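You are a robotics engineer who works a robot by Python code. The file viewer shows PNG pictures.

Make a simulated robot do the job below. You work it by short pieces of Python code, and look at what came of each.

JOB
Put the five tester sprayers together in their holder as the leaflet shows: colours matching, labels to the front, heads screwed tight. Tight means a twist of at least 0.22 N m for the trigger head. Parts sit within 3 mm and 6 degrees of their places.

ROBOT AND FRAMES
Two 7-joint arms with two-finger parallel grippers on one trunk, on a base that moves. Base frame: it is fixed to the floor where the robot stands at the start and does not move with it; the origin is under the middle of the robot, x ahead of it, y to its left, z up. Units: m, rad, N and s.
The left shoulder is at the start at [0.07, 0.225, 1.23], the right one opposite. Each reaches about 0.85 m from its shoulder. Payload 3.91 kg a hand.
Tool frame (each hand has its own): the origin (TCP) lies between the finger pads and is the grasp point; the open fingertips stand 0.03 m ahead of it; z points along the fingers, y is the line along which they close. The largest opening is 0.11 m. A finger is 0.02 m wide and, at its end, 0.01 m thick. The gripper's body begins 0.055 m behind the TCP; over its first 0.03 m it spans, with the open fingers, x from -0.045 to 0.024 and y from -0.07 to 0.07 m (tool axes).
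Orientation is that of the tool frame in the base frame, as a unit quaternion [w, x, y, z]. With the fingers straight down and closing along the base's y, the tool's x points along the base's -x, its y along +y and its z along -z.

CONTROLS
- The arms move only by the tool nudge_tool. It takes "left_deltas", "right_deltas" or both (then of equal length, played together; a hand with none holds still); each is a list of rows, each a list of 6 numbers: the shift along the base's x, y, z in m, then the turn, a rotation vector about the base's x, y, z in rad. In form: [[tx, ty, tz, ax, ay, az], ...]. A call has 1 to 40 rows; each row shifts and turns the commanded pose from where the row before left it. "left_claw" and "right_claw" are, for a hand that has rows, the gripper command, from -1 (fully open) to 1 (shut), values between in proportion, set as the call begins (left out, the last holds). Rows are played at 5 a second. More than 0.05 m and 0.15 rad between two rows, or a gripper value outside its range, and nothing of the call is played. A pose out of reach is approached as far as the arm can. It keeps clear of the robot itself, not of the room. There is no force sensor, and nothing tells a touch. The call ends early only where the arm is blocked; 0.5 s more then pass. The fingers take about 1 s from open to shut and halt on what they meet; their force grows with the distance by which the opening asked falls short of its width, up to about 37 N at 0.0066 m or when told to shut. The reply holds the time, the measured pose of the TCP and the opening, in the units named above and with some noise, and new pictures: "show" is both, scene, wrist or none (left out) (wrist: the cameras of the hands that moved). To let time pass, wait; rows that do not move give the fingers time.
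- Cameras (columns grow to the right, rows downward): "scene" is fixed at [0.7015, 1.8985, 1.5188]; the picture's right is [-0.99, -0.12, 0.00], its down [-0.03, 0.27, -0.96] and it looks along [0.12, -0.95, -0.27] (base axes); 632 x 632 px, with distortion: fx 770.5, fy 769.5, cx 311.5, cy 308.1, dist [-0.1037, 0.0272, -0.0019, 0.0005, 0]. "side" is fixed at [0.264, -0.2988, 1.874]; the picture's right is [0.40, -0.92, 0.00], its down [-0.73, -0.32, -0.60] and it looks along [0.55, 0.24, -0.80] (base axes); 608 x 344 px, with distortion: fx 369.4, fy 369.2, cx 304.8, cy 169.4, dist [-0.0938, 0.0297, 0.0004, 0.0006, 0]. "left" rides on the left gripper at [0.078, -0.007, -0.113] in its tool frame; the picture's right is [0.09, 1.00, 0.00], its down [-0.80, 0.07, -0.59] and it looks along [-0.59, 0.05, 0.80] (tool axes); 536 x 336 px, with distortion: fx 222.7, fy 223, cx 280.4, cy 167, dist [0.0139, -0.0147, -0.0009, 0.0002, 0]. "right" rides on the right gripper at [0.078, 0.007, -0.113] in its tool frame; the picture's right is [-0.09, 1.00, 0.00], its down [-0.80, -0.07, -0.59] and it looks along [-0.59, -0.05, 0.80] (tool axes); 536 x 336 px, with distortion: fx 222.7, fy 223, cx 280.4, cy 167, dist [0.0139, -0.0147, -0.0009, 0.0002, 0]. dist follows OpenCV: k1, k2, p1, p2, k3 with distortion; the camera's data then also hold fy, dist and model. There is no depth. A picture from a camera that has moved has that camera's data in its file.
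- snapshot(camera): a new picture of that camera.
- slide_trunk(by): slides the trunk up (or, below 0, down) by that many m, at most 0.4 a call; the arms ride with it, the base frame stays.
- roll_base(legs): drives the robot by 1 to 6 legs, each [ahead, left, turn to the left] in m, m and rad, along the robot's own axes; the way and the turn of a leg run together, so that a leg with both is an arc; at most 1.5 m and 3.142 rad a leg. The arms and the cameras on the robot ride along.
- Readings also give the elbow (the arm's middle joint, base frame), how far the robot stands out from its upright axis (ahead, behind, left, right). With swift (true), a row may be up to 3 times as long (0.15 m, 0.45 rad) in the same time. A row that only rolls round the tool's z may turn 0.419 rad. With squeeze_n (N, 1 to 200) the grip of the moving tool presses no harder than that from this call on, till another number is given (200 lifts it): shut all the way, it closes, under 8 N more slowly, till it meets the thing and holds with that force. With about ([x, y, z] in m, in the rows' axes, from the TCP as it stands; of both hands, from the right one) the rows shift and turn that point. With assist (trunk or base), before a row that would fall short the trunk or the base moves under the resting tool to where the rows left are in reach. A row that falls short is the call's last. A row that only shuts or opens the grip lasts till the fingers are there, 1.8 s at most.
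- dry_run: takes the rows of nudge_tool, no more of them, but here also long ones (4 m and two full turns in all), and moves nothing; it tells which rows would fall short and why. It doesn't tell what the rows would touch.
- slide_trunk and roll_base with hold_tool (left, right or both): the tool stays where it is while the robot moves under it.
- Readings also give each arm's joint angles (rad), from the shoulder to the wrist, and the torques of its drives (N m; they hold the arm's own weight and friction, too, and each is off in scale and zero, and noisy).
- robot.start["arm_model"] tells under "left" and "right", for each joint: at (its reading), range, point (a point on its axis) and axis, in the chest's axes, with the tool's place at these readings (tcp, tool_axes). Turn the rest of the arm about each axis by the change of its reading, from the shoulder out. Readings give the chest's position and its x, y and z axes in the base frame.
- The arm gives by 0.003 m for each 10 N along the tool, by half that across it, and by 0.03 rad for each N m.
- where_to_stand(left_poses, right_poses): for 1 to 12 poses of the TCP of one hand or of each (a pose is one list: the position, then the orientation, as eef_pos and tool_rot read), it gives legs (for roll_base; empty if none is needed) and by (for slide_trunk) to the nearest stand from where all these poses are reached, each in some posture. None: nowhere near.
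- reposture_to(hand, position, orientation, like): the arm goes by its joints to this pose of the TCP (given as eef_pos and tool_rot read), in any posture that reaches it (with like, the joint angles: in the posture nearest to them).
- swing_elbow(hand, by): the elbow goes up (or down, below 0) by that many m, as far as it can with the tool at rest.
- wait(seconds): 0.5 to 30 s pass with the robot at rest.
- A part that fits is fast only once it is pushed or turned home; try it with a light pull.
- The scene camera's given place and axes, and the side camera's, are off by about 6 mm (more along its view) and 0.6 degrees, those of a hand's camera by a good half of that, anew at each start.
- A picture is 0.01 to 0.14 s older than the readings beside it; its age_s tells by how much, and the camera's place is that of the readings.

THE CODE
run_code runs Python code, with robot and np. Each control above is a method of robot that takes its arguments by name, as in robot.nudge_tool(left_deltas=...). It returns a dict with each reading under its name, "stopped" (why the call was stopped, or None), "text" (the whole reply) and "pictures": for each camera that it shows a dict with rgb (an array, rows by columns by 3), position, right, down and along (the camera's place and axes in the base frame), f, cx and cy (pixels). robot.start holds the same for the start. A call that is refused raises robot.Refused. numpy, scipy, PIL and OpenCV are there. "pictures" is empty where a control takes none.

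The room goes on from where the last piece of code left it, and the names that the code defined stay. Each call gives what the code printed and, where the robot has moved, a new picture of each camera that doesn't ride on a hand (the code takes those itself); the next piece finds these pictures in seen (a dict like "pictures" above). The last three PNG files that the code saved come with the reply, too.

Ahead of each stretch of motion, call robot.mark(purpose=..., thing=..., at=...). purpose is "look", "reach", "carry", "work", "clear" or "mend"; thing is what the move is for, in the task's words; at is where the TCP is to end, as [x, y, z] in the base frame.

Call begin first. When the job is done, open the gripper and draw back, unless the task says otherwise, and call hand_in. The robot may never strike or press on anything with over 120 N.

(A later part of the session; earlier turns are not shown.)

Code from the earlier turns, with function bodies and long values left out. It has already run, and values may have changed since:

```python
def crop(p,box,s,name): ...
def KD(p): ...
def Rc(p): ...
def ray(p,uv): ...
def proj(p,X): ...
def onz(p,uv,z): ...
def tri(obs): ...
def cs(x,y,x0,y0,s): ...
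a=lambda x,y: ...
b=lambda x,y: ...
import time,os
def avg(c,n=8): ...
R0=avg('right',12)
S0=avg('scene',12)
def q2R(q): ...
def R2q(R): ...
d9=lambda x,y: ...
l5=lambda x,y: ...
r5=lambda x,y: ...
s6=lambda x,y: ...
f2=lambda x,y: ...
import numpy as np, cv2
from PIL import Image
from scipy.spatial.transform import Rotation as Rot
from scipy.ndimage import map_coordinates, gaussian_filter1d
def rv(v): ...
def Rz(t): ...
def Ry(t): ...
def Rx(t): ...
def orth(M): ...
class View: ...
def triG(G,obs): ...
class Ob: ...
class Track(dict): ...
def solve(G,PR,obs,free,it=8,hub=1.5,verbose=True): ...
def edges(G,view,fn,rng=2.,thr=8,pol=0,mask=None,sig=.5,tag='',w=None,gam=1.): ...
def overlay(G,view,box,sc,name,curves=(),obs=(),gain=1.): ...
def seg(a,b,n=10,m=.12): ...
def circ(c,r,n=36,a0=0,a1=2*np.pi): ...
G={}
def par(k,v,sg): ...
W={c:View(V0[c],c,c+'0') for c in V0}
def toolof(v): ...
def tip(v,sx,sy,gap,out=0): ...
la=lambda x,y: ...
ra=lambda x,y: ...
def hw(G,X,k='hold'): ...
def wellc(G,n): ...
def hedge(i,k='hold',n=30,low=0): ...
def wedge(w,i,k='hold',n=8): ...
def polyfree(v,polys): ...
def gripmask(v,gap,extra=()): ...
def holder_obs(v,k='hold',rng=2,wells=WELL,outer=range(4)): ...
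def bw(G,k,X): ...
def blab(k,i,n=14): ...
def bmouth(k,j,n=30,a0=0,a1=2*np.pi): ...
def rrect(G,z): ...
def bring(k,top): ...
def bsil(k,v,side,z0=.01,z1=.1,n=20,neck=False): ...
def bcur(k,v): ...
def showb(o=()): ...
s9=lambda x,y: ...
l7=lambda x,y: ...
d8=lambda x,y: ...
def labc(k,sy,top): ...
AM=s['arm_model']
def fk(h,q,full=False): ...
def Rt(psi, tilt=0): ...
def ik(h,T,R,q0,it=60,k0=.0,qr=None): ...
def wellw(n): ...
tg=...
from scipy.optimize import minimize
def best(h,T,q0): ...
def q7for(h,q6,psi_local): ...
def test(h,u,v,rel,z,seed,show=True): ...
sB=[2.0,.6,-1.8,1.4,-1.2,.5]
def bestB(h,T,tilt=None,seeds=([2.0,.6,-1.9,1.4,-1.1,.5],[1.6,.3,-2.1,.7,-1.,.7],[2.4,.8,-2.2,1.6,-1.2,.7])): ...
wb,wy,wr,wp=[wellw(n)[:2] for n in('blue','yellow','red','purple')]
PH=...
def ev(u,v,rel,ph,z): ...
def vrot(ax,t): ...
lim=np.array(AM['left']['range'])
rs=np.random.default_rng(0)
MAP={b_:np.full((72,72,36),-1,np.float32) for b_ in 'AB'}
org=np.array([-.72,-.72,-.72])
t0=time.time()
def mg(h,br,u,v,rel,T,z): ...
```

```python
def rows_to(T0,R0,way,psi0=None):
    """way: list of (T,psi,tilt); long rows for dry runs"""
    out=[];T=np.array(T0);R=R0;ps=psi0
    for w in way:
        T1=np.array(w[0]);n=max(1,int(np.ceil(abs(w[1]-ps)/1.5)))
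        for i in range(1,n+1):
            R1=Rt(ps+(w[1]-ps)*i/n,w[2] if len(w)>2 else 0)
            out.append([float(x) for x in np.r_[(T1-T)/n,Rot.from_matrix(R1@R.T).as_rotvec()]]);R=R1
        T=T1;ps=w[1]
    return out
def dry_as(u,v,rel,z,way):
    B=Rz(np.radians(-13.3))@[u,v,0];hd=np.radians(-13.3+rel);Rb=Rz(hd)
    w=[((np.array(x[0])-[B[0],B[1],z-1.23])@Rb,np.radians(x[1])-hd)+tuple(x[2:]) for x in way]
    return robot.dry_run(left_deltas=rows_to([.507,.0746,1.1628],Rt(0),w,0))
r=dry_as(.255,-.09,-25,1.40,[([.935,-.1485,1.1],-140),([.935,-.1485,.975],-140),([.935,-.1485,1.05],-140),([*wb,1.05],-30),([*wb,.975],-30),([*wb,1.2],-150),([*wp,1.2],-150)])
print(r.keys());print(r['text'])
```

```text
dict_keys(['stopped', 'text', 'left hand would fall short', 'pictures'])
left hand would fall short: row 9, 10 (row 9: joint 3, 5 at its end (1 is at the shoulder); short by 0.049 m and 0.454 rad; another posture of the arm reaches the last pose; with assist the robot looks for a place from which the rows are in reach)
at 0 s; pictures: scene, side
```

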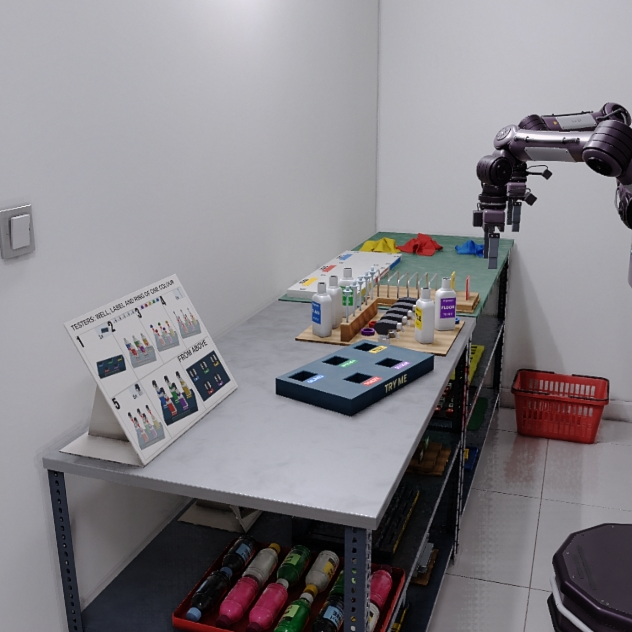

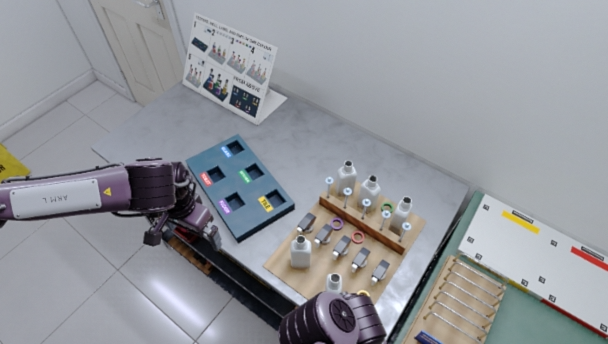

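```python
MAP['C']=np.full((72,72,36),-1,np.float32)
for it in range(16):
    N=1000000;q=rs.uniform([1.2,-.4,-2.57,.03],[2.97,1.57,-1.2,2.51],(N,4)).astype(np.float32)
    R2=vrot(1,-q[:,0])@vrot(0,q[:,1]);R3=R2@vrot(2,q[:,2]);R4=R3@vrot(1,-q[:,3])
    d=-R4[:,2,:];q6=np.arcsin(np.clip(d[:,0],-1,1));q5=np.arctan2(d[:,1],-d[:,2])
    fl=abs(q5)>np.pi/2;q6[fl]=(np.pi*np.sign(q6)-q6)[fl];q5[fl]-=np.pi*np.sign(q5[fl])
    Q=np.c_[q,q5,q6];m=np.minimum(Q-lim[:6,0],lim[:6,1]-Q);m[:,3]-=.15;m=np.minimum(m.min(1),abs(q[:,1]-1.5708))
    E=R3@np.float32([.02,0,-.3]);Wp=E+R4@np.float32([-.02,0,-.285]);T=Wp+(R4@vrot(0,q5))@np.float32([0,0,-.075])+[0,0,-.19]
    k=(m>-.2)&(E[:,2]>-.15)&(T[:,2]<-.001)&(T[:,2]>-.7);I=((T-org)/.02).astype(int)
    np.maximum.at(MAP['C'],tuple(I[k].T),m[k])
for h in('left','right'):
    res=[]
    for rel in range(-60,61,5):
        for v in np.arange(-.3,.6,.02):
            sc=[];zz=[]
            for ph in PH:
                c_=[(mg(h,'C',.255,v,rel,PH[ph],z).min(),z) for z in np.arange(1.2,1.445,.03)];sc.append(max(c_)[0]);zz.append(max(c_)[1])
            res.append((round(float(min(sc)),3),rel,round(float(v),2),np.round(sc,2),np.round(zz,2)))
    res.sort(key=lambda x:-x[0]);print(h)
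    for x in res[:4]:print('  ',x)
    for i,ph in enumerate(PH):
        res.sort(key=lambda x:-x[3][i]);print(' ',ph,res[0],'\n      ',res[1])
import matplotlib
```

```text
left
   (-1.0, -60, -0.3, array([-1., -1., -1., -1.], dtype=float32), array([1.44, 1.44, 1.44, 1.44]))
   (-1.0, -60, -0.28, array([-1., -1., -1., -1.], dtype=float32), array([1.44, 1.44, 1.44, 1.44]))
   (-1.0, -60, -0.26, array([-1., -1., -1., -1.], dtype=float32), array([1.44, 1.44, 1.44, 1.44]))
   (-1.0, -60, -0.24, array([-1., -1., -1., -1.], dtype=float32), array([1.44, 1.44, 1.44, 1.44]))
  bot (-1.0, -15, -0.12, array([-0.41, -0.73, -1.  , -1.  ], dtype=float32), array([1.41, 1.26, 1.44, 1.44])) 
       (-1.0, -15, -0.14, array([-0.52, -0.93, -1.  , -1.  ], dtype=float32), array([1.38, 1.35, 1.44, 1.44]))
  ring (-1.0, -30, -0.12, array([-1. ,  0.2, -1. , -1. ], dtype=float32), array([1.44, 1.41, 1.44, 1.44])) 
       (-1.0, -30, -0.1, array([-1.  ,  0.16, -1.  , -1.  ], dtype=float32), array([1.44, 1.38, 1.44, 1.44]))
  tube (-1.0, -5, -0.08, array([-1.  , -1.  , -0.45,  0.16], dtype=float32), array([1.44, 1.44, 1.41, 1.44])) 
       (-1.0, -10, -0.06, array([-1.  , -1.  , -0.56,  0.07], dtype=float32), array([1.44, 1.44, 1.44, 1.44]))
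  head (-1.0, -5, -0.08, array([-1.  , -1.  , -0.45,  0.16], dtype=float32), array([1.44, 1.44, 1.41, 1.44])) 
       (-1.0, -5, -0.06, array([-1.  , -1.  , -1.  ,  0.13], dtype=float32), array([1.44, 1.44, 1.44, 1.41]))
right
   (-1.0, -60, -0.3, array([-1., -1., -1., -1.], dtype=float32), array([1.44, 1.44, 1.44, 1.44]))
   (-1.0, -60, -0.28, array([-1., -1., -1., -1.], dtype=float32), array([1.44, 1.44, 1.44, 1.44]))
   (-1.0, -60, -0.26, array([-1., -1., -1., -1.], dtype=float32), array([1.44, 1.44, 1.44, 1.44]))
   (-1.0, -60, -0.24, array([-1., -1., -1., -1.], dtype=float32), array([1.44, 1.44, 1.44, 1.44]))
  bot (-1.0, 10, 0.32, array([-0.93, -1.  ,  0.06,  0.1 ], dtype=float32), array([1.41, 1.44, 1.35, 1.35])) 
       (-1.0, 15, 0.3, array([-0.94, -1.  ,  0.15,  0.19], dtype=float32), array([1.44, 1.44, 1.38, 1.35]))
  ring (-1.0, 30, 0.2, array([-1.  , -0.77, -0.25, -0.08], dtype=float32), array([1.44, 1.44, 1.41, 1.44])) 
       (-1.0, 20, 0.26, array([-1.  , -0.95, -0.04,  0.17], dtype=float32), array([1.44, 1.41, 1.38, 1.38]))
  tube (-1.0, 15, 0.34, array([-1.  , -1.  ,  0.27,  0.32], dtype=float32), array([1.44, 1.44, 1.44, 1.44])) 
       (-1.0, 15, 0.36, array([-1.  , -1.  ,  0.26,  0.32], dtype=float32), array([1.44, 1.44, 1.44, 1.44]))
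  head (-1.0, 15, 0.34, array([-1.  , -1.  ,  0.27,  0.32], dtype=float32), array([1.44, 1.44, 1.44, 1.44])) 
       (-1.0, 15, 0.36, array([-1.  , -1.  ,  0.26,  0.32], dtype=float32), array([1.44, 1.44, 1.44, 1.44]))
Traceback (most recent call last):
  File "code16", line 24, in <module>
    import matplotlib
ModuleNotFoundError: No module named 'matplotlib'
at 0 s; pictures: none, as the robot has not moved
```

```python
t0=time.time()
for h in('right','left'):
  for br in 'A':
    res=[]
    for rel in (range(30,121,10) if h=='right' else range(-120,-29,10)):
      for u in (.255,.22,.19,.16):
        for v in np.arange(-.2,.5,.03):
            sc=[];zz=[]
            for ph in PH:
                c_=[(mg(h,br,u,v,rel,PH[ph],z).min(),z) for z in np.arange(1.2,1.445,.04)];sc.append(max(c_)[0]);zz.append(max(c_)[1])
            res.append((round(float(min(sc)),3),rel,u,round(float(v),2),np.round(sc,2),np.round(zz,2)))
    res.sort(key=lambda x:-x[0]);print(h,br)
    for x in res[:8]:print('  ',x)
print(time.time()-t0)
ims=[]
for br in 'AC':
    row=[]
    for dz in(-.12,-.2,-.28,-.36,-.44):
        m=MAP[br][:,:,int((dz+.72)/.02)];im=cv2.applyColorMap(np.uint8(np.clip(m/.5,0,1)*255),cv2.COLORMAP_JET)[...,::-1].copy();im[m<0]=0;im[36,:]//=2;im[:,36]=128;im[36,:]=128
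        row.append(cv2.resize(im[::-1,::-1],None,fx=4,fy=4,interpolation=0))
    ims.append(np.hstack(row))
Image.fromarray(np.vstack(ims)).save('a.png')
```

```text
right A
   (0.143, 110, 0.19, -0.02, array([0.15, 0.14, 0.16, 0.22], dtype=float32), array([1.32, 1.2 , 1.4 , 1.4 ]))
   (0.142, 90, 0.16, 0.1, array([0.15, 0.14, 0.16, 0.26], dtype=float32), array([1.28, 1.2 , 1.4 , 1.4 ]))
   (0.134, 110, 0.22, 0.01, array([0.14, 0.17, 0.13, 0.17], dtype=float32), array([1.36, 1.24, 1.44, 1.4 ]))
   (0.125, 80, 0.16, 0.13, array([0.13, 0.14, 0.19, 0.2 ], dtype=float32), array([1.32, 1.32, 1.36, 1.4 ]))
   (0.123, 90, 0.16, 0.07, array([0.12, 0.12, 0.15, 0.25], dtype=float32), array([1.32, 1.24, 1.36, 1.36]))
   (0.118, 70, 0.16, 0.22, array([0.12, 0.15, 0.16, 0.2 ], dtype=float32), array([1.28, 1.2 , 1.36, 1.4 ]))
   (0.115, 120, 0.255, -0.08, array([0.12, 0.12, 0.17, 0.2 ], dtype=float32), array([1.4 , 1.32, 1.44, 1.4 ]))
   (0.114, 120, 0.22, -0.08, array([0.11, 0.14, 0.12, 0.16], dtype=float32), array([1.32, 1.24, 1.4 , 1.36]))
left A
   (0.075, -100, 0.22, 0.22, array([0.09, 0.12, 0.08, 0.17], dtype=float32), array([1.4 , 1.32, 1.44, 1.4 ]))
   (0.072, -110, 0.255, 0.31, array([0.07, 0.13, 0.07, 0.1 ], dtype=float32), array([1.36, 1.32, 1.44, 1.4 ]))
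   (0.067, -90, 0.19, 0.13, array([0.09, 0.15, 0.07, 0.18], dtype=float32), array([1.4 , 1.2 , 1.44, 1.4 ]))
   (0.065, -80, 0.16, 0.13, array([0.07, 0.26, 0.1 , 0.14], dtype=float32), array([1.32, 1.2 , 1.4 , 1.32]))
   (0.064, -70, 0.16, 0.04, array([0.06, 0.26, 0.13, 0.15], dtype=float32), array([1.32, 1.2 , 1.4 , 1.32]))
   (0.063, -80, 0.16, 0.1, array([0.06, 0.3 , 0.08, 0.21], dtype=float32), array([1.32, 1.2 , 1.4 , 1.32]))
   (0.051, -70, 0.16, 0.01, array([0.05, 0.22, 0.12, 0.2 ], dtype=float32), array([1.32, 1.24, 1.36, 1.32]))
   (0.044, -60, 0.16, -0.02, array([0.04, 0.15, 0.09, 0.16], dtype=float32), array([1.2 , 1.2 , 1.32, 1.32]))
3.1350343227386475
at 0 s; pictures: a.png
```

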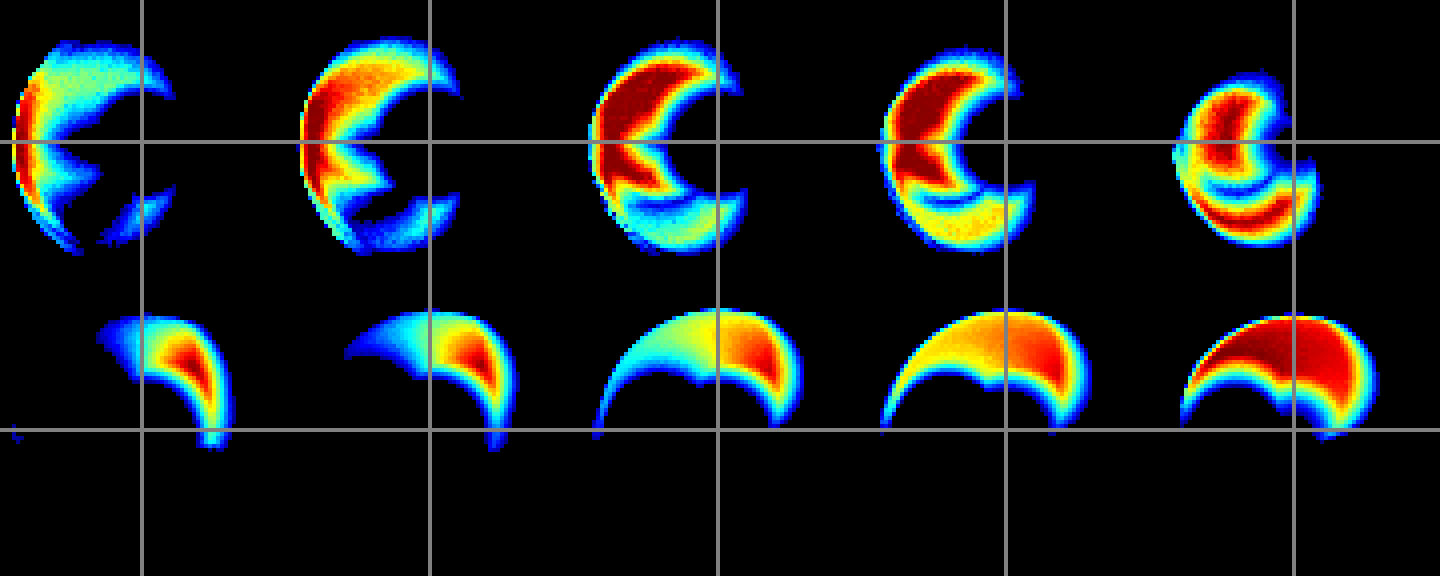

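```python
def bestA(h,T,tilt=None,seeds=([0.,2.0,-.3,1.4,-1.0,.5],[-.5,2.3,.2,1.8,-1.,.5],[.6,2.0,-1.,1.,-1.2,.7])):
    lim=np.array(AM[h]['range'])[:6].copy();lim[1,0]=1.4;lim[3,0]=.2;out=(None,-9)
    z=np.array([0,0,-1.]) if tilt is None else tilt
    def con(x):
        t,r=fk(h,np.r_[x[:6],0]);return np.r_[t-T,.3*(r[:2,2]-z[:2])]
    for q0 in seeds:
        res=minimize(lambda x:-x[6],np.r_[q0,0],method='SLSQP',bounds=[(a_-.5,b_+.5) for a_,b_ in lim]+[(-.5,1)],constraints=[{'type':'eq','fun':con},{'type':'ineq','fun':lambda x:np.r_[x[:6]-lim[:,0]-x[6],lim[:,1]-x[:6]-x[6]]}],options=dict(maxiter=40,ftol=1e-4))
        x=res.x
        if np.abs(con(x)).max()<1e-3 and x[6]>out[1] and fk(h,np.r_[x[:6],0])[1][2,2]<0:out=(x[:6],x[6])
        if out[1]>.1:break
    return out
wg=wellw('green')[:2]
KEY={'bpur':[.591,-.238],'byel':[.651,-.12],'bblue':[.935,-.1485],'bgreen':[.879,-.342],'rgreen':[.926,-.297],'rblue':[.564,-.308],'t1':[.862,-.117],'t5':[.806,-.363],'h1':[.76,-.09],'h5':[.705,-.34],'wb':wb,'wg':wg,'wy':wy,'wr':wr,'wp':wp}
def table(u,v,rel,z,items):
    B=Rz(np.radians(-13.3))@[u,v,0];hd=np.radians(-13.3+rel);Rb=Rz(hd);C=np.array([B[0],B[1],z]);print(u,v,rel,z,B[:2])
    for n,zz in items:
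        q,m=bestA('right',Rb.T@(np.r_[KEY[n],zz]-C))
        if q is None:print(n,zz,'none');continue
        print('%7s %.2f m=%.2f'%(n,zz,m),q.round(2),'q7=0 at yaw %d'%np.degrees(q7for('right',q,-hd)),(Rb@fk('right',np.r_[q,0],True)[2][3]+C).round(2))
items=[('bpur',.975),('byel',.975),('byel',1.1),('bblue',.975),('bgreen',.975),('rgreen',.895),('rgreen',1.07),('rblue',.895),('t5',1.1),('h1',.92),('wb',.975),('wb',1.2),('wy',.975),('wy',1.2),('wr',.975),('wr',1.2),('wp',.975),('wp',1.2)]
table(.17,.11,90,1.28,items);table(.17,.11,90,1.38,items)
```

```text
0.17 0.11 90 1.28 [0.1907 0.0679]
   bpur 0.97 m=-0.04 [ 0.51  2.61 -2.61  2.06  0.14  0.36] q7=0 at yaw 121 [ 0.55 -0.09  1.49]
   byel 0.97 m=0.31 [-0.84  2.14 -1.82  2.2   1.04  0.08] q7=0 at yaw 159 [0.7  0.12 1.38]
   byel 1.10 m=-0.47 [ 1.66  3.04 -1.2   2.18 -1.94  0.14] q7=0 at yaw 115 [ 0.4  -0.22  1.26]
  bblue 0.97 m=0.47 [ 1.04  2.1  -1.91  1.   -0.98  0.63] q7=0 at yaw 112 [ 0.66 -0.1   1.34]
 bgreen 0.97 m=-0.06 [ 1.32  2.12 -2.62  0.57 -0.65  1.04] q7=0 at yaw 105 [ 0.64 -0.12  1.3 ]
rgreen 0.895 none
 rgreen 1.07 m=0.25 [ 0.89  2.09 -2.32  0.64 -0.59  1.2 ] q7=0 at yaw 114 [ 0.66 -0.09  1.36]
  rblue 0.90 m=-0.18 [ 0.99  2.74 -2.74  1.75 -0.14  0.35] q7=0 at yaw 104 [ 0.49 -0.18  1.41]
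     t5 1.10 m=0.16 [ 1.07  2.41 -2.04  0.71 -1.31  0.85] q7=0 at yaw 70 [ 0.59 -0.15  1.37]
     h1 0.92 m=0.45 [-0.71  2.12 -1.59  1.88  0.73  0.19] q7=0 at yaw 175 [0.7  0.11 1.39]
     wb 0.97 m=0.52 [-0.63  2.01 -0.22  1.19 -0.82  0.63] q7=0 at yaw 164 [0.71 0.1  1.37]
     wb 1.20 m=0.23 [-0.36  2.33 -0.37  1.06 -1.23  1.01] q7=0 at yaw 147 [0.66 0.11 1.46]
     wy 0.97 m=0.24 [ 0.87  2.32 -1.58  1.93 -0.9   0.25] q7=0 at yaw 149 [ 0.62 -0.11  1.4 ]
     wy 1.20 m=-0.01 [ 0.8   2.58 -0.98  1.85 -1.48  0.63] q7=0 at yaw 137 [ 0.55 -0.12  1.46]
     wr 0.97 m=0.56 [-0.06  2.   -0.55  1.76 -0.91  0.32] q7=0 at yaw 177 [0.7  0.04 1.4 ]
     wr 1.20 m=0.19 [ 0.15  2.37 -0.39  1.7  -1.27  0.76] q7=0 at yaw 168 [0.63 0.02 1.49]
     wp 0.97 m=0.39 [ 0.92  2.14 -1.39  2.13 -1.08  0.09] q7=0 at yaw 168 [ 0.65 -0.09  1.37]
     wp 1.20 m=0.06 [ 0.7   2.51 -0.68  2.09 -1.41  0.7 ] q7=0 at yaw 164 [ 0.57 -0.1   1.47]
0.17 0.11 90 1.38 [0.1907 0.0679]
   bpur 0.97 m=0.15 [-1.01  1.55 -1.66  1.81  1.11 -0.12] q7=0 at yaw 153 [ 0.71 -0.01  1.37]
   byel 0.97 m=0.45 [ 0.    2.01 -2.11  2.07  0.48  0.  ] q7=0 at yaw 152 [0.69 0.01 1.49]
   byel 1.10 m=-0.44 [ 1.02  3.01 -1.9   2.24 -0.93  0.19] q7=0 at yaw 121 [ 0.42 -0.18  1.53]
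  bblue 0.97 m=0.26 [ 0.22  1.66 -2.31  0.89  0.66  0.66] q7=0 at yaw -171 [ 0.71 -0.    1.39]
bgreen 0.975 none
rgreen 0.895 none
 rgreen 1.07 m=-0.13 [ 1.3   2.01 -2.7   0.55 -0.44  1.09] q7=0 at yaw 121 [ 0.66 -0.1   1.4 ]
  rblue 0.90 m=-0.21 [ 1.37  2.78 -2.78  1.51 -0.29  0.24] q7=0 at yaw 96 [ 0.47 -0.21  1.42]
     t5 1.10 m=0.18 [ 1.07  2.39 -2.39  0.97 -0.61  0.89] q7=0 at yaw 103 [ 0.59 -0.16  1.47]
     h1 0.92 m=0.24 [ 1.34  2.33 -2.33  1.68 -0.64  0.07] q7=0 at yaw 127 [ 0.6  -0.16  1.41]
     wb 0.97 m=0.03 [-1.13  2.07 -0.14  1.1  -0.32  0.66] q7=0 at yaw -175 [0.71 0.15 1.42]
     wb 1.20 m=0.40 [-0.35  2.16 -0.34  1.19 -1.06  0.78] q7=0 at yaw 157 [0.69 0.09 1.53]
     wy 0.97 m=0.51 [ 0.33  2.06 -1.59  1.82 -0.33  0.22] q7=0 at yaw 161 [ 0.68 -0.02  1.5 ]
     wy 1.20 m=0.10 [ 1.    2.47 -1.24  1.94 -1.37  0.39] q7=0 at yaw 142 [ 0.58 -0.15  1.51]
     wr 0.97 m=0.54 [-0.61  1.94 -0.29  1.63 -0.63  0.25] q7=0 at yaw -178 [0.71 0.09 1.46]
     wr 1.20 m=0.36 [ 0.14  2.21 -0.51  1.8  -1.11  0.54] q7=0 at yaw 174 [0.66 0.02 1.55]
     wp 0.97 m=0.55 [ 1.15  1.95 -1.83  1.96 -0.92 -0.09] q7=0 at yaw 164 [ 0.68 -0.07  1.41]
     wp 1.20 m=0.20 [ 0.8   2.36 -0.97  2.18 -1.26  0.42] q7=0 at yaw 169 [ 0.61 -0.1   1.53]
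at 0 s; pictures: none, as the robot has not moved
```

```python
Q5=np.linspace(-1.46,1.46,74)
def aik(T,Z):
    """T,Z: N x 3 in the left-shoulder frame. Returns N x M x 6 joint sets of branch B (nan where none)"""
    Wv=T-.19*Z;d=np.linalg.norm(Wv,axis=1)[:,None];n=(Wv/d)[:,None,:]
    q5=Q5[None,:];fy=.075*np.sin(q5);fz=-.285-.075*np.cos(q5);fx=-.02
    a_=np.hypot(.02,.3);b_=np.hypot(fx,fz);c_=(d**2-fy**2-a_**2-b_**2)/(2*a_*b_)
    with np.errstate(invalid='ignore'):q4=np.arccos(c_)+np.arctan2(.02,.3)-np.arctan2(fx,-fz)
    c4,s4=np.cos(q4),np.sin(q4)
    r4=lambda x,y,z:np.stack([c4*x-s4*z,y+0*c4,s4*x+c4*z],-1)
    w=(r4(fx,fy,fz)+[.02,0,-.3])/d[...,None];a6=r4(0,np.cos(q5),np.sin(q5))
    ca=(a6*w).sum(-1);e1=a6-ca[...,None]*w;sa=np.linalg.norm(e1,axis=-1);e1=e1/sa[...,None];e2=np.cross(w,e1)
    Zb=Z[:,None,:];cz=(Zb*n).sum(-1);g1=Zb-cz[...,None]*n;sz=np.linalg.norm(g1,axis=-1);g1=g1/sz[...,None];g2=np.cross(n,g1)
    out=[]
    for sg in(1,-1):
        with np.errstate(invalid='ignore'):ph=sg*np.arccos(-ca*cz/(sa*sz))
        h1=np.cos(ph)[...,None]*g1+np.sin(ph)[...,None]*g2;h2=np.cross(n,h1)
        R3=n[...,:,None]*w[...,None,:]+h1[...,:,None]*e1[...,None,:]+h2[...,:,None]*e2[...,None,:]
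        q2=np.arcsin(np.clip(-R3[...,1,2],-1,1));q1=np.arctan2(-R3[...,0,2],R3[...,2,2]);q3=np.arctan2(R3[...,1,0],R3[...,1,1])
        zl=np.einsum('nmij,ni->nmj',R3,Z);ex=r4(1,0,0);ez=r4(0,np.sin(q5),-np.cos(q5))
        q6=np.arctan2((zl*ex).sum(-1),(zl*ez).sum(-1))
        out.append(np.stack([q1,q2,q3,q4,q5+0*q4,q6],-1))
    return np.concatenate(out,1)
def margC(T,Z,ret=False):
    Q=aik(T,Z);m=np.minimum(Q-lim[:6,0],lim[:6,1]-Q);m[...,3]-=.25;m=np.minimum(m.min(-1),1.5-Q[...,1])
    m[~((Q[...,0]>1.0)&(Q[...,2]<-1.0))]=-1;m[np.isnan(m)]=-1
    return (m.max(1),Q[np.arange(len(Q)),m.argmax(1)]) if ret else m.max(1)
def local(h,st,T,Z=None):
    u,v,rel,z=st;B=Rz(np.radians(-13.3))@[u,v,0];Rb=Rz(np.radians(-13.3+rel));T=np.atleast_2d(np.array(T,float))
    L=(T-[B[0],B[1],z])@Rb;Z=np.tile([0,0,-1.],(len(T),1)) if Z is None else np.atleast_2d(Z)@Rb
    if h=='right':L[:,1]*=-1;Z[:,1]*=-1
    return L-[.068,.225,0],Z
print(margC(*local('left',(0,0,13.3,1.23),[[.507,.0746,1.1628]]),True))
KEY.update(bred=[.911,-.232],rpur=[.807,-.171],rred=[.792,-.245],ryel=[.625,-.318],t3=[.834,-.24],h3=[.733,-.215])
K=lambda n,z:[*KEY[n],z]
TR={'b_pur':[K('bpur',.975),K('bpur',1.05),K('wp',1.03),K('wp',.975)],'b_yel':[K('byel',.975),K('byel',1.04),K('wy',1.03),K('wy',.975)],
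'b_blue':[K('bblue',.975),K('bblue',1.04),K('wb',1.03),K('wb',.975)],'b_red':[K('bred',.975),K('bred',1.04),K('wr',1.03),K('wr',.975)],'b_green':[K('bgreen',.975),K('bgreen',1.04),K('wg',1.03),K('wg',.975)],
'r_green':[K('rgreen',.895),K('rgreen',1.06),K('wg',1.07),K('wg',1.02)],'r_blue':[K('rblue',.895),K('rblue',1.0),K('wb',1.07),K('wb',1.02)],'r_yel':[K('ryel',.895),K('ryel',1.),K('wy',1.07),K('wy',1.02)],
'tube':[K('t5',1.03),K('t5',1.12),K('t1',1.12)]+[K(w,z) for w in('wb','wy','wr','wp') for z in(1.03,1.2)],
'head':[K('h5',.925),K('h5',1.03),K('h1',.925),K('h1',1.05)]+[K(w,z) for w in('wb','wy','wr','wp') for z in(1.06,1.12)]}
ALL=np.vstack(list(TR.values()));ix=np.cumsum([0]+[len(x) for x in TR.values()])
t0=time.time();RES={}
ZS=np.arange(1.26,1.445,.03)
for h in('left','right'):
    sts=[(u,v,rel) for u in(.27,.23) for rel in(range(-35,11,5) if h=='left' else range(-10,36,5)) for v in (np.arange(-.2,.11,.03) if h=='left' else np.arange(.15,.46,.03))]
    M=np.array([[margC(*local(h,(*st,z),ALL)) for z in ZS] for st in sts])
    RES[h]=(sts,M)
    per=np.stack([M[:,:,ix[i]:ix[i+1]].min(2) for i in range(len(TR))],-1)
    print(h,time.time()-t0)
    for i,n in enumerate(TR):
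        j,k=np.unravel_index(per[:,:,i].argmax(),per.shape[:2]);print('  ',n,np.round(sts[j],2),ZS[k].round(2),per[j,k,i].round(2))
    pm=per.max(1);j=np.argsort(-pm.min(1))[:3]
    for jj in j:print('  one',np.round(sts[jj],2),pm[jj].round(2),ZS[per[jj].argmax(0)])
    pp=np.maximum(pm[:,None],pm[None]).min(2);j,k=np.unravel_index(pp.argmax(),pp.shape)
    for jj in(j,k):print('  two',np.round(sts[jj],2),pm[jj].round(2),ZS[per[jj].argmax(0)])
```

```text
(array([0.2901]), array([[ 2.4741,  0.171 , -2.2755,  1.5163, -1.14  ,  0.9093]]))
left 13.285868167877197
   b_pur [ 0.27 -0.11  5.  ] 1.44 0.41
   b_yel [0.27 0.04 0.  ] 1.44 0.42
   b_blue [  0.27  -0.05 -15.  ] 1.41 0.33
   b_red [ 0.27 -0.2  -5.  ] 1.35 0.21
   b_green [  0.27  -0.2  -10.  ] 1.38 0.24
   r_green [  0.27  -0.2  -15.  ] 1.32 0.01
   r_blue [  0.27  -0.05 -10.  ] 1.44 0.33
   r_yel [ 0.27 -0.17  0.  ] 1.44 0.37
   tube [ 0.27 -0.08 -5.  ] 1.44 -0.24
   head [ 0.27 -0.05 -5.  ] 1.41 0.09
  one [  0.27  -0.2  -35.  ] [-1. -1. -1. -1. -1. -1. -1. -1. -1. -1.] [1.26 1.26 1.26 1.26 1.26 1.26 1.26 1.26 1.26 1.26]
  one [  0.27  -0.17 -35.  ] [-1.   -1.   -0.39 -1.   -1.   -1.   -0.08 -1.   -1.   -1.  ] [1.26 1.26 1.32 1.26 1.26 1.26 1.38 1.26 1.26 1.26]
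  one [  0.27  -0.14 -35.  ] [-1.   -1.    0.02 -1.   -1.   -1.    0.01 -1.   -1.   -1.  ] [1.26 1.26 1.38 1.26 1.26 1.26 1.41 1.26 1.26 1.26]
  two [  0.27  -0.2  -20.  ] [-1.   -1.   -0.49 -1.    0.1  -0.04 -0.49 -1.   -1.   -1.  ] [1.26 1.26 1.29 1.26 1.44 1.38 1.32 1.26 1.26 1.26]
  two [ 0.27 -0.08 -5.  ] [ 0.16  0.31  0.19  0.03 -0.33 -1.    0.18  0.35 -0.24  0.07] [1.44 1.44 1.32 1.32 1.26 1.26 1.38 1.44 1.44 1.44]
right 25.41056489944458
   b_pur [  0.23   0.36 -10.  ] 1.44 0.37
   b_yel [  0.27   0.33 -10.  ] 1.44 0.41
   b_blue [ 0.27  0.33 25.  ] 1.44 0.41
   b_red [ 0.27  0.24 25.  ] 1.44 0.41
   b_green [ 0.27  0.18 25.  ] 1.44 0.41
   r_green [ 0.27  0.15 30.  ] 1.41 0.31
   r_blue [0.27 0.45 0.  ] 1.44 0.11
   r_yel [  0.27   0.33 -10.  ] 1.41 0.41
   tube [ 0.23  0.3  25.  ] 1.44 0.21
   head [ 0.23  0.39 15.  ] 1.44 0.23
  one [  0.27   0.15 -10.  ] [-0.19  0.01 -1.   -1.   -1.   -1.   -1.    0.01 -1.   -1.  ] [1.26 1.26 1.26 1.26 1.26 1.26 1.26 1.29 1.26 1.26]
  one [  0.27   0.18 -10.  ] [-0.05  0.12 -1.   -0.62 -0.44 -1.   -1.    0.12 -1.   -1.  ] [1.26 1.26 1.26 1.26 1.26 1.26 1.26 1.29 1.26 1.26]
  one [  0.27   0.21 -10.  ] [ 0.06  0.21 -1.   -0.55 -0.44 -1.   -1.    0.21 -1.   -1.  ] [1.26 1.26 1.26 1.26 1.26 1.26 1.26 1.26 1.26 1.26]
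  two [ 0.27  0.45 -5.  ] [ 0.17  0.34 -0.45 -1.   -1.   -1.    0.08  0.36 -1.    0.07] [1.44 1.44 1.26 1.26 1.26 1.26 1.29 1.38 1.26 1.32]
  two [ 0.27  0.27 20.  ] [-1.   -0.05  0.21  0.4   0.32  0.17 -1.   -1.    0.13 -1.  ] [1.26 1.44 1.29 1.44 1.41 1.32 1.26 1.26 1.41 1.26]
at 0 s; pictures: none, as the robot has not moved
```

```python
def tableC(st,items,tilt=0):
    hd=np.radians(-13.3+st[2]);B=Rz(np.radians(-13.3))@[st[0],st[1],0];sh=B+Rz(hd)@[.068,.225,0];print('stand',st,B[:2],'heading',np.degrees(hd))
    for n,z in items:
        T=np.array(K(n,z));az=np.arctan2(*(T-sh)[1::-1]);Z=Rt(az,tilt)[:,2]
        o=[]
        for zz in(1.32,1.38,1.44):
            m,q=margC(*local('left',(*st[:3],zz),T,Z),True);o.append(m[0])
            if zz==st[3]:qq=q[0]
        print('%7s %.2f az %4d r %.2f'%(n,z,np.degrees(az),np.linalg.norm((T-sh)[:2])),np.round(o,2),qq.round(2),'q7=0 at yaw',np.degrees(-q7for('left',np.nan_to_num(qq),-hd)).round())
tableC((.27,-.05,-3,1.44),[('bpur',.975),('bpur',1.06),('byel',.975),('byel',1.06),('rblue',.895),('ryel',.895),('h1',.925),('h5',.925),('h5',1.03)]+[(w,z) for w in('wb','wg','wy','wr','wp') for z in(.975,1.06,1.12)])
tableC((.27,-.05,-3,1.44),[('t1',1.02),('t5',1.02),('t5',1.12),('rpur',.895),('rred',.895)]+[(w,z) for w in('wb','wg','wy','wr','wp') for z in(1.02,1.19)],np.radians(25))
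tableC((.27,-.15,-12,1.38),[('bblue',.975),('bblue',1.04),('bred',.975),('bgreen',.975),('bgreen',1.04),('rgreen',.895)]+[(w,z) for w in('wb','wg','wr') for z in(.975,1.04)])
```

```text
stand (0.27, -0.05, -3, 1.44) [ 0.2513 -0.1108] heading -16.3
   bpur 0.97 az  -56 r 0.39 [0.43 0.43 0.43] [ 1.44  0.03 -2.12  1.57 -1.02 -0.13] q7=0 at yaw 165.0
   bpur 1.06 az  -56 r 0.39 [0.34 0.4  0.43] [ 1.72  0.03 -2.11  1.77 -1.02  0.04] q7=0 at yaw 156.0
   byel 0.97 az  -37 r 0.34 [0.27 0.38 0.45] [ 1.42  0.46 -2.08  1.74 -1.02 -0.23] q7=0 at yaw -178.0
   byel 1.06 az  -37 r 0.34 [0.18 0.24 0.33] [ 1.66  0.5  -2.09  1.94 -1.1  -0.09] q7=0 at yaw 174.0
  rblue 0.90 az  -64 r 0.44 [0.25 0.26 0.23] [ 1.03 -0.18 -1.91  1.04 -1.1  -0.34] q7=0 at yaw -176.0
   ryel 0.90 az  -58 r 0.47 [0.26 0.25 0.18] [ 1.03 -0.22 -1.83  0.78 -1.1  -0.28] q7=0 at yaw -164.0
     h1 0.93 az  -24 r 0.42 [0.41 0.45 0.52] [ 1.31  0.45 -2.05  1.29 -0.94 -0.07] q7=0 at yaw -157.0
     h5 0.93 az  -52 r 0.54 [ 0.17  0.12 -0.07] [ 1.23 -0.47 -2.52  0.5  -0.86  0.47] q7=0 at yaw 179.0
     h5 1.03 az  -52 r 0.54 [0.21 0.19 0.17] [ 1.35 -0.24 -1.79  0.78 -1.3  -0.04] q7=0 at yaw -166.0
     wb 0.97 az   17 r 0.58 [0.29 0.22 0.05] [ 1.27  0.58 -2.51  0.33 -0.7   0.83] q7=0 at yaw -123.0
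     wb 1.06 az   17 r 0.58 [0.17 0.25 0.26] [ 1.5   0.73 -2.24  0.55 -1.1   0.56] q7=0 at yaw -105.0
     wb 1.12 az   17 r 0.58 [0.06 0.17 0.25] [ 1.67  0.79 -2.26  0.67 -1.22  0.52] q7=0 at yaw -103.0
     wg 0.97 az    7 r 0.49 [0.33 0.41 0.49] [ 1.39  0.84 -2.03  1.07 -0.98  0.16] q7=0 at yaw -124.0
     wg 1.06 az    7 r 0.49 [0.21 0.29 0.37] [ 1.66  0.93 -2.15  1.27 -1.1   0.2 ] q7=0 at yaw -127.0
     wg 1.12 az    7 r 0.49 [0.13 0.21 0.29] [ 1.87  0.95 -2.25  1.35 -1.18  0.26] q7=0 at yaw -129.0
     wy 0.97 az   -6 r 0.42 [0.33 0.41 0.49] [ 1.43  0.79 -2.05  1.42 -0.98 -0.02] q7=0 at yaw -144.0
     wy 1.06 az   -6 r 0.42 [0.25 0.32 0.37] [ 1.73  0.84 -2.2   1.61 -1.06  0.09] q7=0 at yaw -150.0
     wy 1.12 az   -6 r 0.42 [0.2  0.25 0.32] [ 1.91  0.86 -2.24  1.69 -1.14  0.17] q7=0 at yaw -152.0
     wr 0.97 az   22 r 0.46 [0.2  0.26 0.34] [ 1.44  1.16 -2.13  1.27 -0.9   0.14] q7=0 at yaw -116.0
     wr 1.06 az   22 r 0.46 [0.05 0.18 0.23] [ 1.79  1.27 -2.27  1.43 -1.1   0.13] q7=0 at yaw -116.0
     wr 1.12 az   22 r 0.46 [-0.12  0.05  0.18] [ 2.04  1.32 -2.35  1.5  -1.26  0.14] q7=0 at yaw -115.0
     wp 0.97 az    9 r 0.37 [0.2  0.26 0.34] [ 1.49  1.16 -2.17  1.67 -0.9  -0.1 ] q7=0 at yaw -134.0
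     wp 1.06 az    9 r 0.37 [0.09 0.19 0.24] [ 1.84  1.26 -2.29  1.84 -1.1  -0.04] q7=0 at yaw -137.0
     wp 1.12 az    9 r 0.37 [-0.04  0.09  0.19] [ 2.07  1.31 -2.34  1.92 -1.26  0.02] q7=0 at yaw -139.0
stand (0.27, -0.05, -3, 1.44) [ 0.2513 -0.1108] heading -16.3
     t1 1.02 az  -22 r 0.52 [0.53 0.59 0.68] [ 1.38  0.62 -1.88  1.45 -0.78 -0.38] q7=0 at yaw -146.0
     t5 1.02 az  -46 r 0.62 [0.43 0.43 0.38] [ 1.24 -0.02 -1.66  0.88 -0.86 -0.34] q7=0 at yaw -149.0
     t5 1.12 az  -46 r 0.62 [0.42 0.43 0.43] [ 1.48  0.03 -1.71  1.09 -1.02 -0.23] q7=0 at yaw -162.0
   rpur 0.90 az  -31 r 0.50 [0.67 0.77 0.79] [ 1.02  0.43 -1.77  1.2  -0.54 -0.47] q7=0 at yaw -137.0
   rred 0.90 az  -38 r 0.53 [0.65 0.72 0.61] [ 1.11  0.21 -1.94  1.05 -0.54 -0.36] q7=0 at yaw -148.0
     wb 1.02 az   17 r 0.58 [0.28 0.34 0.4 ] [ 1.48  1.1  -2.1   1.19 -0.66 -0.13] q7=0 at yaw -113.0
     wb 1.19 az   17 r 0.58 [0.17 0.27 0.27] [ 2.03  1.23 -2.22  1.4  -1.06 -0.11] q7=0 at yaw -112.0
     wg 1.02 az    7 r 0.49 [0.26 0.3  0.36] [ 1.59  1.13 -2.2   1.6  -0.66 -0.34] q7=0 at yaw -127.0
     wg 1.19 az    7 r 0.49 [0.13 0.21 0.26] [ 2.15  1.24 -2.3   1.81 -1.1  -0.22] q7=0 at yaw -133.0
     wy 1.02 az   -6 r 0.42 [0.25 0.33 0.42] [ 1.49  1.05 -2.09  1.84 -0.7  -0.52] q7=0 at yaw -140.0
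     wy 1.19 az   -6 r 0.42 [0.17 0.17 0.2 ] [ 1.74  1.19 -1.78  2.07 -1.26 -0.35] q7=0 at yaw -151.0
     wr 1.02 az   22 r 0.46 [-1.   -0.49  0.05] [ 1.67  1.45 -2.3   1.72 -0.66 -0.42] q7=0 at yaw -113.0
     wr 1.19 az   22 r 0.46 [-1. -1. -1.] [ 0.73 -0.12  1.24  1.89 -1.46 -2.05] q7=0 at yaw -23.0
     wp 1.02 az    9 r 0.37 [-1.   -0.01  0.11] [ 1.75  1.38 -2.46  2.04 -0.62 -0.62] q7=0 at yaw -128.0
     wp 1.19 az    9 r 0.37 [-1. -1. -1.] [ 0.69 -0.55  1.26  2.27 -1.46 -2.06] q7=0 at yaw -21.0
stand (0.27, -0.15, -12, 1.38) [ 0.2283 -0.2081] heading -25.3
  bblue 0.97 az  -11 r 0.56 [0.33 0.37 0.21] [ 1.48  0.47 -2.14  0.68 -1.1   0.4 ] q7=0 at yaw -134.0
  bblue 1.04 az  -11 r 0.56 [0.25 0.33 0.37] [ 1.67  0.53 -2.23  0.86 -1.14  0.46] q7=0 at yaw -138.0
   bred 0.97 az  -20 r 0.56 [0.33 0.37 0.2 ] [ 1.49  0.31 -2.15  0.68 -1.1   0.4 ] q7=0 at yaw -143.0
 bgreen 0.97 az  -32 r 0.58 [ 0.3   0.18 -0.15] [ 1.46 -0.02 -2.39  0.46 -1.02  0.64] q7=0 at yaw -157.0
 bgreen 1.04 az  -32 r 0.58 [0.26 0.29 0.18] [ 1.62  0.07 -2.27  0.65 -1.14  0.57] q7=0 at yaw -155.0
 rgreen 0.90 az  -25 r 0.60 [-0.22 -1.   -1.  ] [nan nan nan nan nan nan] q7=0 at yaw -25.0
     wb 0.97 az   28 r 0.62 [-0.14 -0.15 -1.  ] [ 1.21  0.88 -2.72  0.19 -0.34  1.13] q7=0 at yaw -134.0
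     wb 1.04 az   28 r 0.62 [-0.23 -0.13 -0.15] [ 1.43  0.89 -2.69  0.24 -0.82  1.1 ] q7=0 at yaw -109.0
     wg 0.97 az   20 r 0.51 [0.22 0.28 0.37] [ 1.63  1.22 -2.24  1.1  -1.02  0.28] q7=0 at yaw -113.0
     wg 1.04 az   20 r 0.51 [0.12 0.21 0.28] [ 1.84  1.29 -2.24  1.17 -1.22  0.22] q7=0 at yaw -109.0
     wr 0.97 az   34 r 0.51 [-1.    0.03  0.16] [ 1.79  1.47 -2.4   1.11 -1.02  0.28] q7=0 at yaw -99.0
     wr 1.04 az   34 r 0.51 [-1.   -1.    0.01] [ 0.68  0.49  1.46  1.09 -1.46 -2.2 ] q7=0 at yaw -24.0
at 0 s; pictures: none, as the robot has not moved
```

```python
out=[]
for v in np.arange(-.2,-.03,.01):
    for rel in range(-30,-4,2):
        sc=[];zz=[]
        for n in('b_blue','b_red','b_green'):
            m=[margC(*local('left',(.275,v,rel,z),TR[n])).min() for z in ZS];sc.append(max(m));zz.append(ZS[np.argmax(m)])
        m1=[margC(*local('left',(.275,v,rel,z),TR['r_green'][:1])).min() for z in ZS];m2=margC(*local('left',(.275,v,rel,1.43),TR['r_green'][1:])).min()
        sc+=[max(m1),m2];zz.append(ZS[np.argmax(m1)])
        out.append((round(v,2),rel,np.round(sc,2),np.round(zz,2)))
for idx in([0,1,2,3,4],[0,1,2],[2,3,4],[1,2,3,4],[0,1]):
    out.sort(key=lambda x:-x[2][idx].min());print(idx)
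    for o in out[:3]:print('  ',o)
```

```text
[0, 1, 2, 3, 4]
   (np.float64(-0.13), -12, array([ 0.05, -0.01,  0.19,  0.02,  0.  ]), array([1.35, 1.44, 1.35, 1.26]))
   (np.float64(-0.14), -12, array([-0.03,  0.  ,  0.19,  0.06,  0.05]), array([1.35, 1.44, 1.38, 1.26]))
   (np.float64(-0.12), -12, array([ 0.11, -0.01,  0.18, -0.03, -0.04]), array([1.32, 1.44, 1.35, 1.26]))
[0, 1, 2]
   (np.float64(-0.12), -10, array([ 0.09,  0.04,  0.15, -0.16, -0.18]), array([1.32, 1.44, 1.32, 1.26]))
   (np.float64(-0.11), -10, array([ 0.16,  0.04,  0.1 , -0.2 , -0.22]), array([1.32, 1.44, 1.32, 1.26]))
   (np.float64(-0.12), -8, array([ 0.04,  0.07,  0.08, -0.28, -0.29]), array([1.32, 1.41, 1.29, 1.26]))
[2, 3, 4]
   (np.float64(-0.2), -12, array([-0.56,  0.11,  0.26,  0.23,  0.2 ]), array([1.26, 1.44, 1.41, 1.26]))
   (np.float64(-0.19), -14, array([-0.35,  0.04,  0.24,  0.29,  0.18]), array([1.32, 1.44, 1.44, 1.26]))
   (np.float64(-0.19), -12, array([-0.45,  0.09,  0.25,  0.21,  0.18]), array([1.29, 1.44, 1.41, 1.26]))
[1, 2, 3, 4]
   (np.float64(-0.2), -12, array([-0.56,  0.11,  0.26,  0.23,  0.2 ]), array([1.26, 1.44, 1.41, 1.26]))
   (np.float64(-0.2), -10, array([-0.56,  0.17,  0.29,  0.13,  0.1 ]), array([1.26, 1.44, 1.38, 1.26]))
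   (np.float64(-0.19), -12, array([-0.45,  0.09,  0.25,  0.21,  0.18]), array([1.29, 1.44, 1.41, 1.26]))
[0, 1]
   (np.float64(-0.11), -8, array([ 0.12,  0.07,  0.01, -0.32, -0.34]), array([1.32, 1.41, 1.26, 1.26]))
   (np.float64(-0.1), -6, array([ 0.15,  0.07, -0.13, -0.49, -0.52]), array([1.32, 1.38, 1.26, 1.26]))
   (np.float64(-0.11), -6, array([ 0.06,  0.08, -0.09, -0.44, -0.46]), array([1.32, 1.38, 1.26, 1.26]))
at 0 s; pictures: none, as the robot has not moved
```

```python
Ut=lambda X:Rz(np.radians(13.3))@X
crop(S0,(330,310,632,632),4,'a.png');crop(R0,(200,20,536,140),4,'b.png')
for z in(.05,.1,.15,.2,.25,.3):
    print(z,[W['scene'].onz(G,cs(*p,500,470,5),z)[:2] for p in[(237,655),(250,540),(283,685),(262,445),(300,590),(350,318),(500,692)]])
for p in[(512,93),(541,97)]:print('foot',Ut(W['right'].onz(G,f2(*p),0)))
for p in[(336,16),(370,30)]:print('footL',Ut(W['left'].onz(G,f2(*p),0)))
print(Ut(W['scene'].onz(G,(456,560),0)))
```

```text
0.05 [array([ 0.246 , -0.1182]), array([ 0.219 , -0.2382]), array([ 0.2229, -0.0909]), array([ 0.1938, -0.346 ]), array([ 0.1964, -0.1874]), array([ 0.1064, -0.5081]), array([ 0.0939, -0.0938])]
0.1 [array([ 0.2615, -0.0497]), array([ 0.2355, -0.1657]), array([ 0.2393, -0.0234]), array([ 0.2112, -0.2698]), array([ 0.2136, -0.1166]), array([ 0.1267, -0.4264]), array([ 0.1146, -0.0261])]
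0.15 [array([0.2771, 0.0187]), array([ 0.2519, -0.0931]), array([0.2556, 0.0442]), array([ 0.2285, -0.1936]), array([ 0.2308, -0.0458]), array([ 0.147 , -0.3447]), array([0.1353, 0.0415])]
0.2 [array([0.2926, 0.0872]), array([ 0.2684, -0.0206]), array([0.272 , 0.1117]), array([ 0.2458, -0.1174]), array([0.2481, 0.025 ]), array([ 0.1673, -0.2631]), array([0.156 , 0.1092])]
0.25 [array([0.3082, 0.1557]), array([0.2849, 0.0519]), array([0.2883, 0.1793]), array([ 0.2631, -0.0412]), array([0.2653, 0.0958]), array([ 0.1876, -0.1814]), array([0.1767, 0.1768])]
0.3 [array([0.3238, 0.2241]), array([0.3014, 0.1245]), array([0.3046, 0.2468]), array([0.2805, 0.0349]), array([0.2826, 0.1666]), array([ 0.2079, -0.0997]), array([0.1975, 0.2444])]
foot [ 0.5938 -0.3211  0.    ]
foot [ 0.5926 -0.246   0.    ]
footL [ 0.5881 -0.317   0.    ]
footL [ 0.5916 -0.2402  0.    ]
[ 0.579  -0.2593  0.    ]
at 0 s; pictures: a.png, b.png
```

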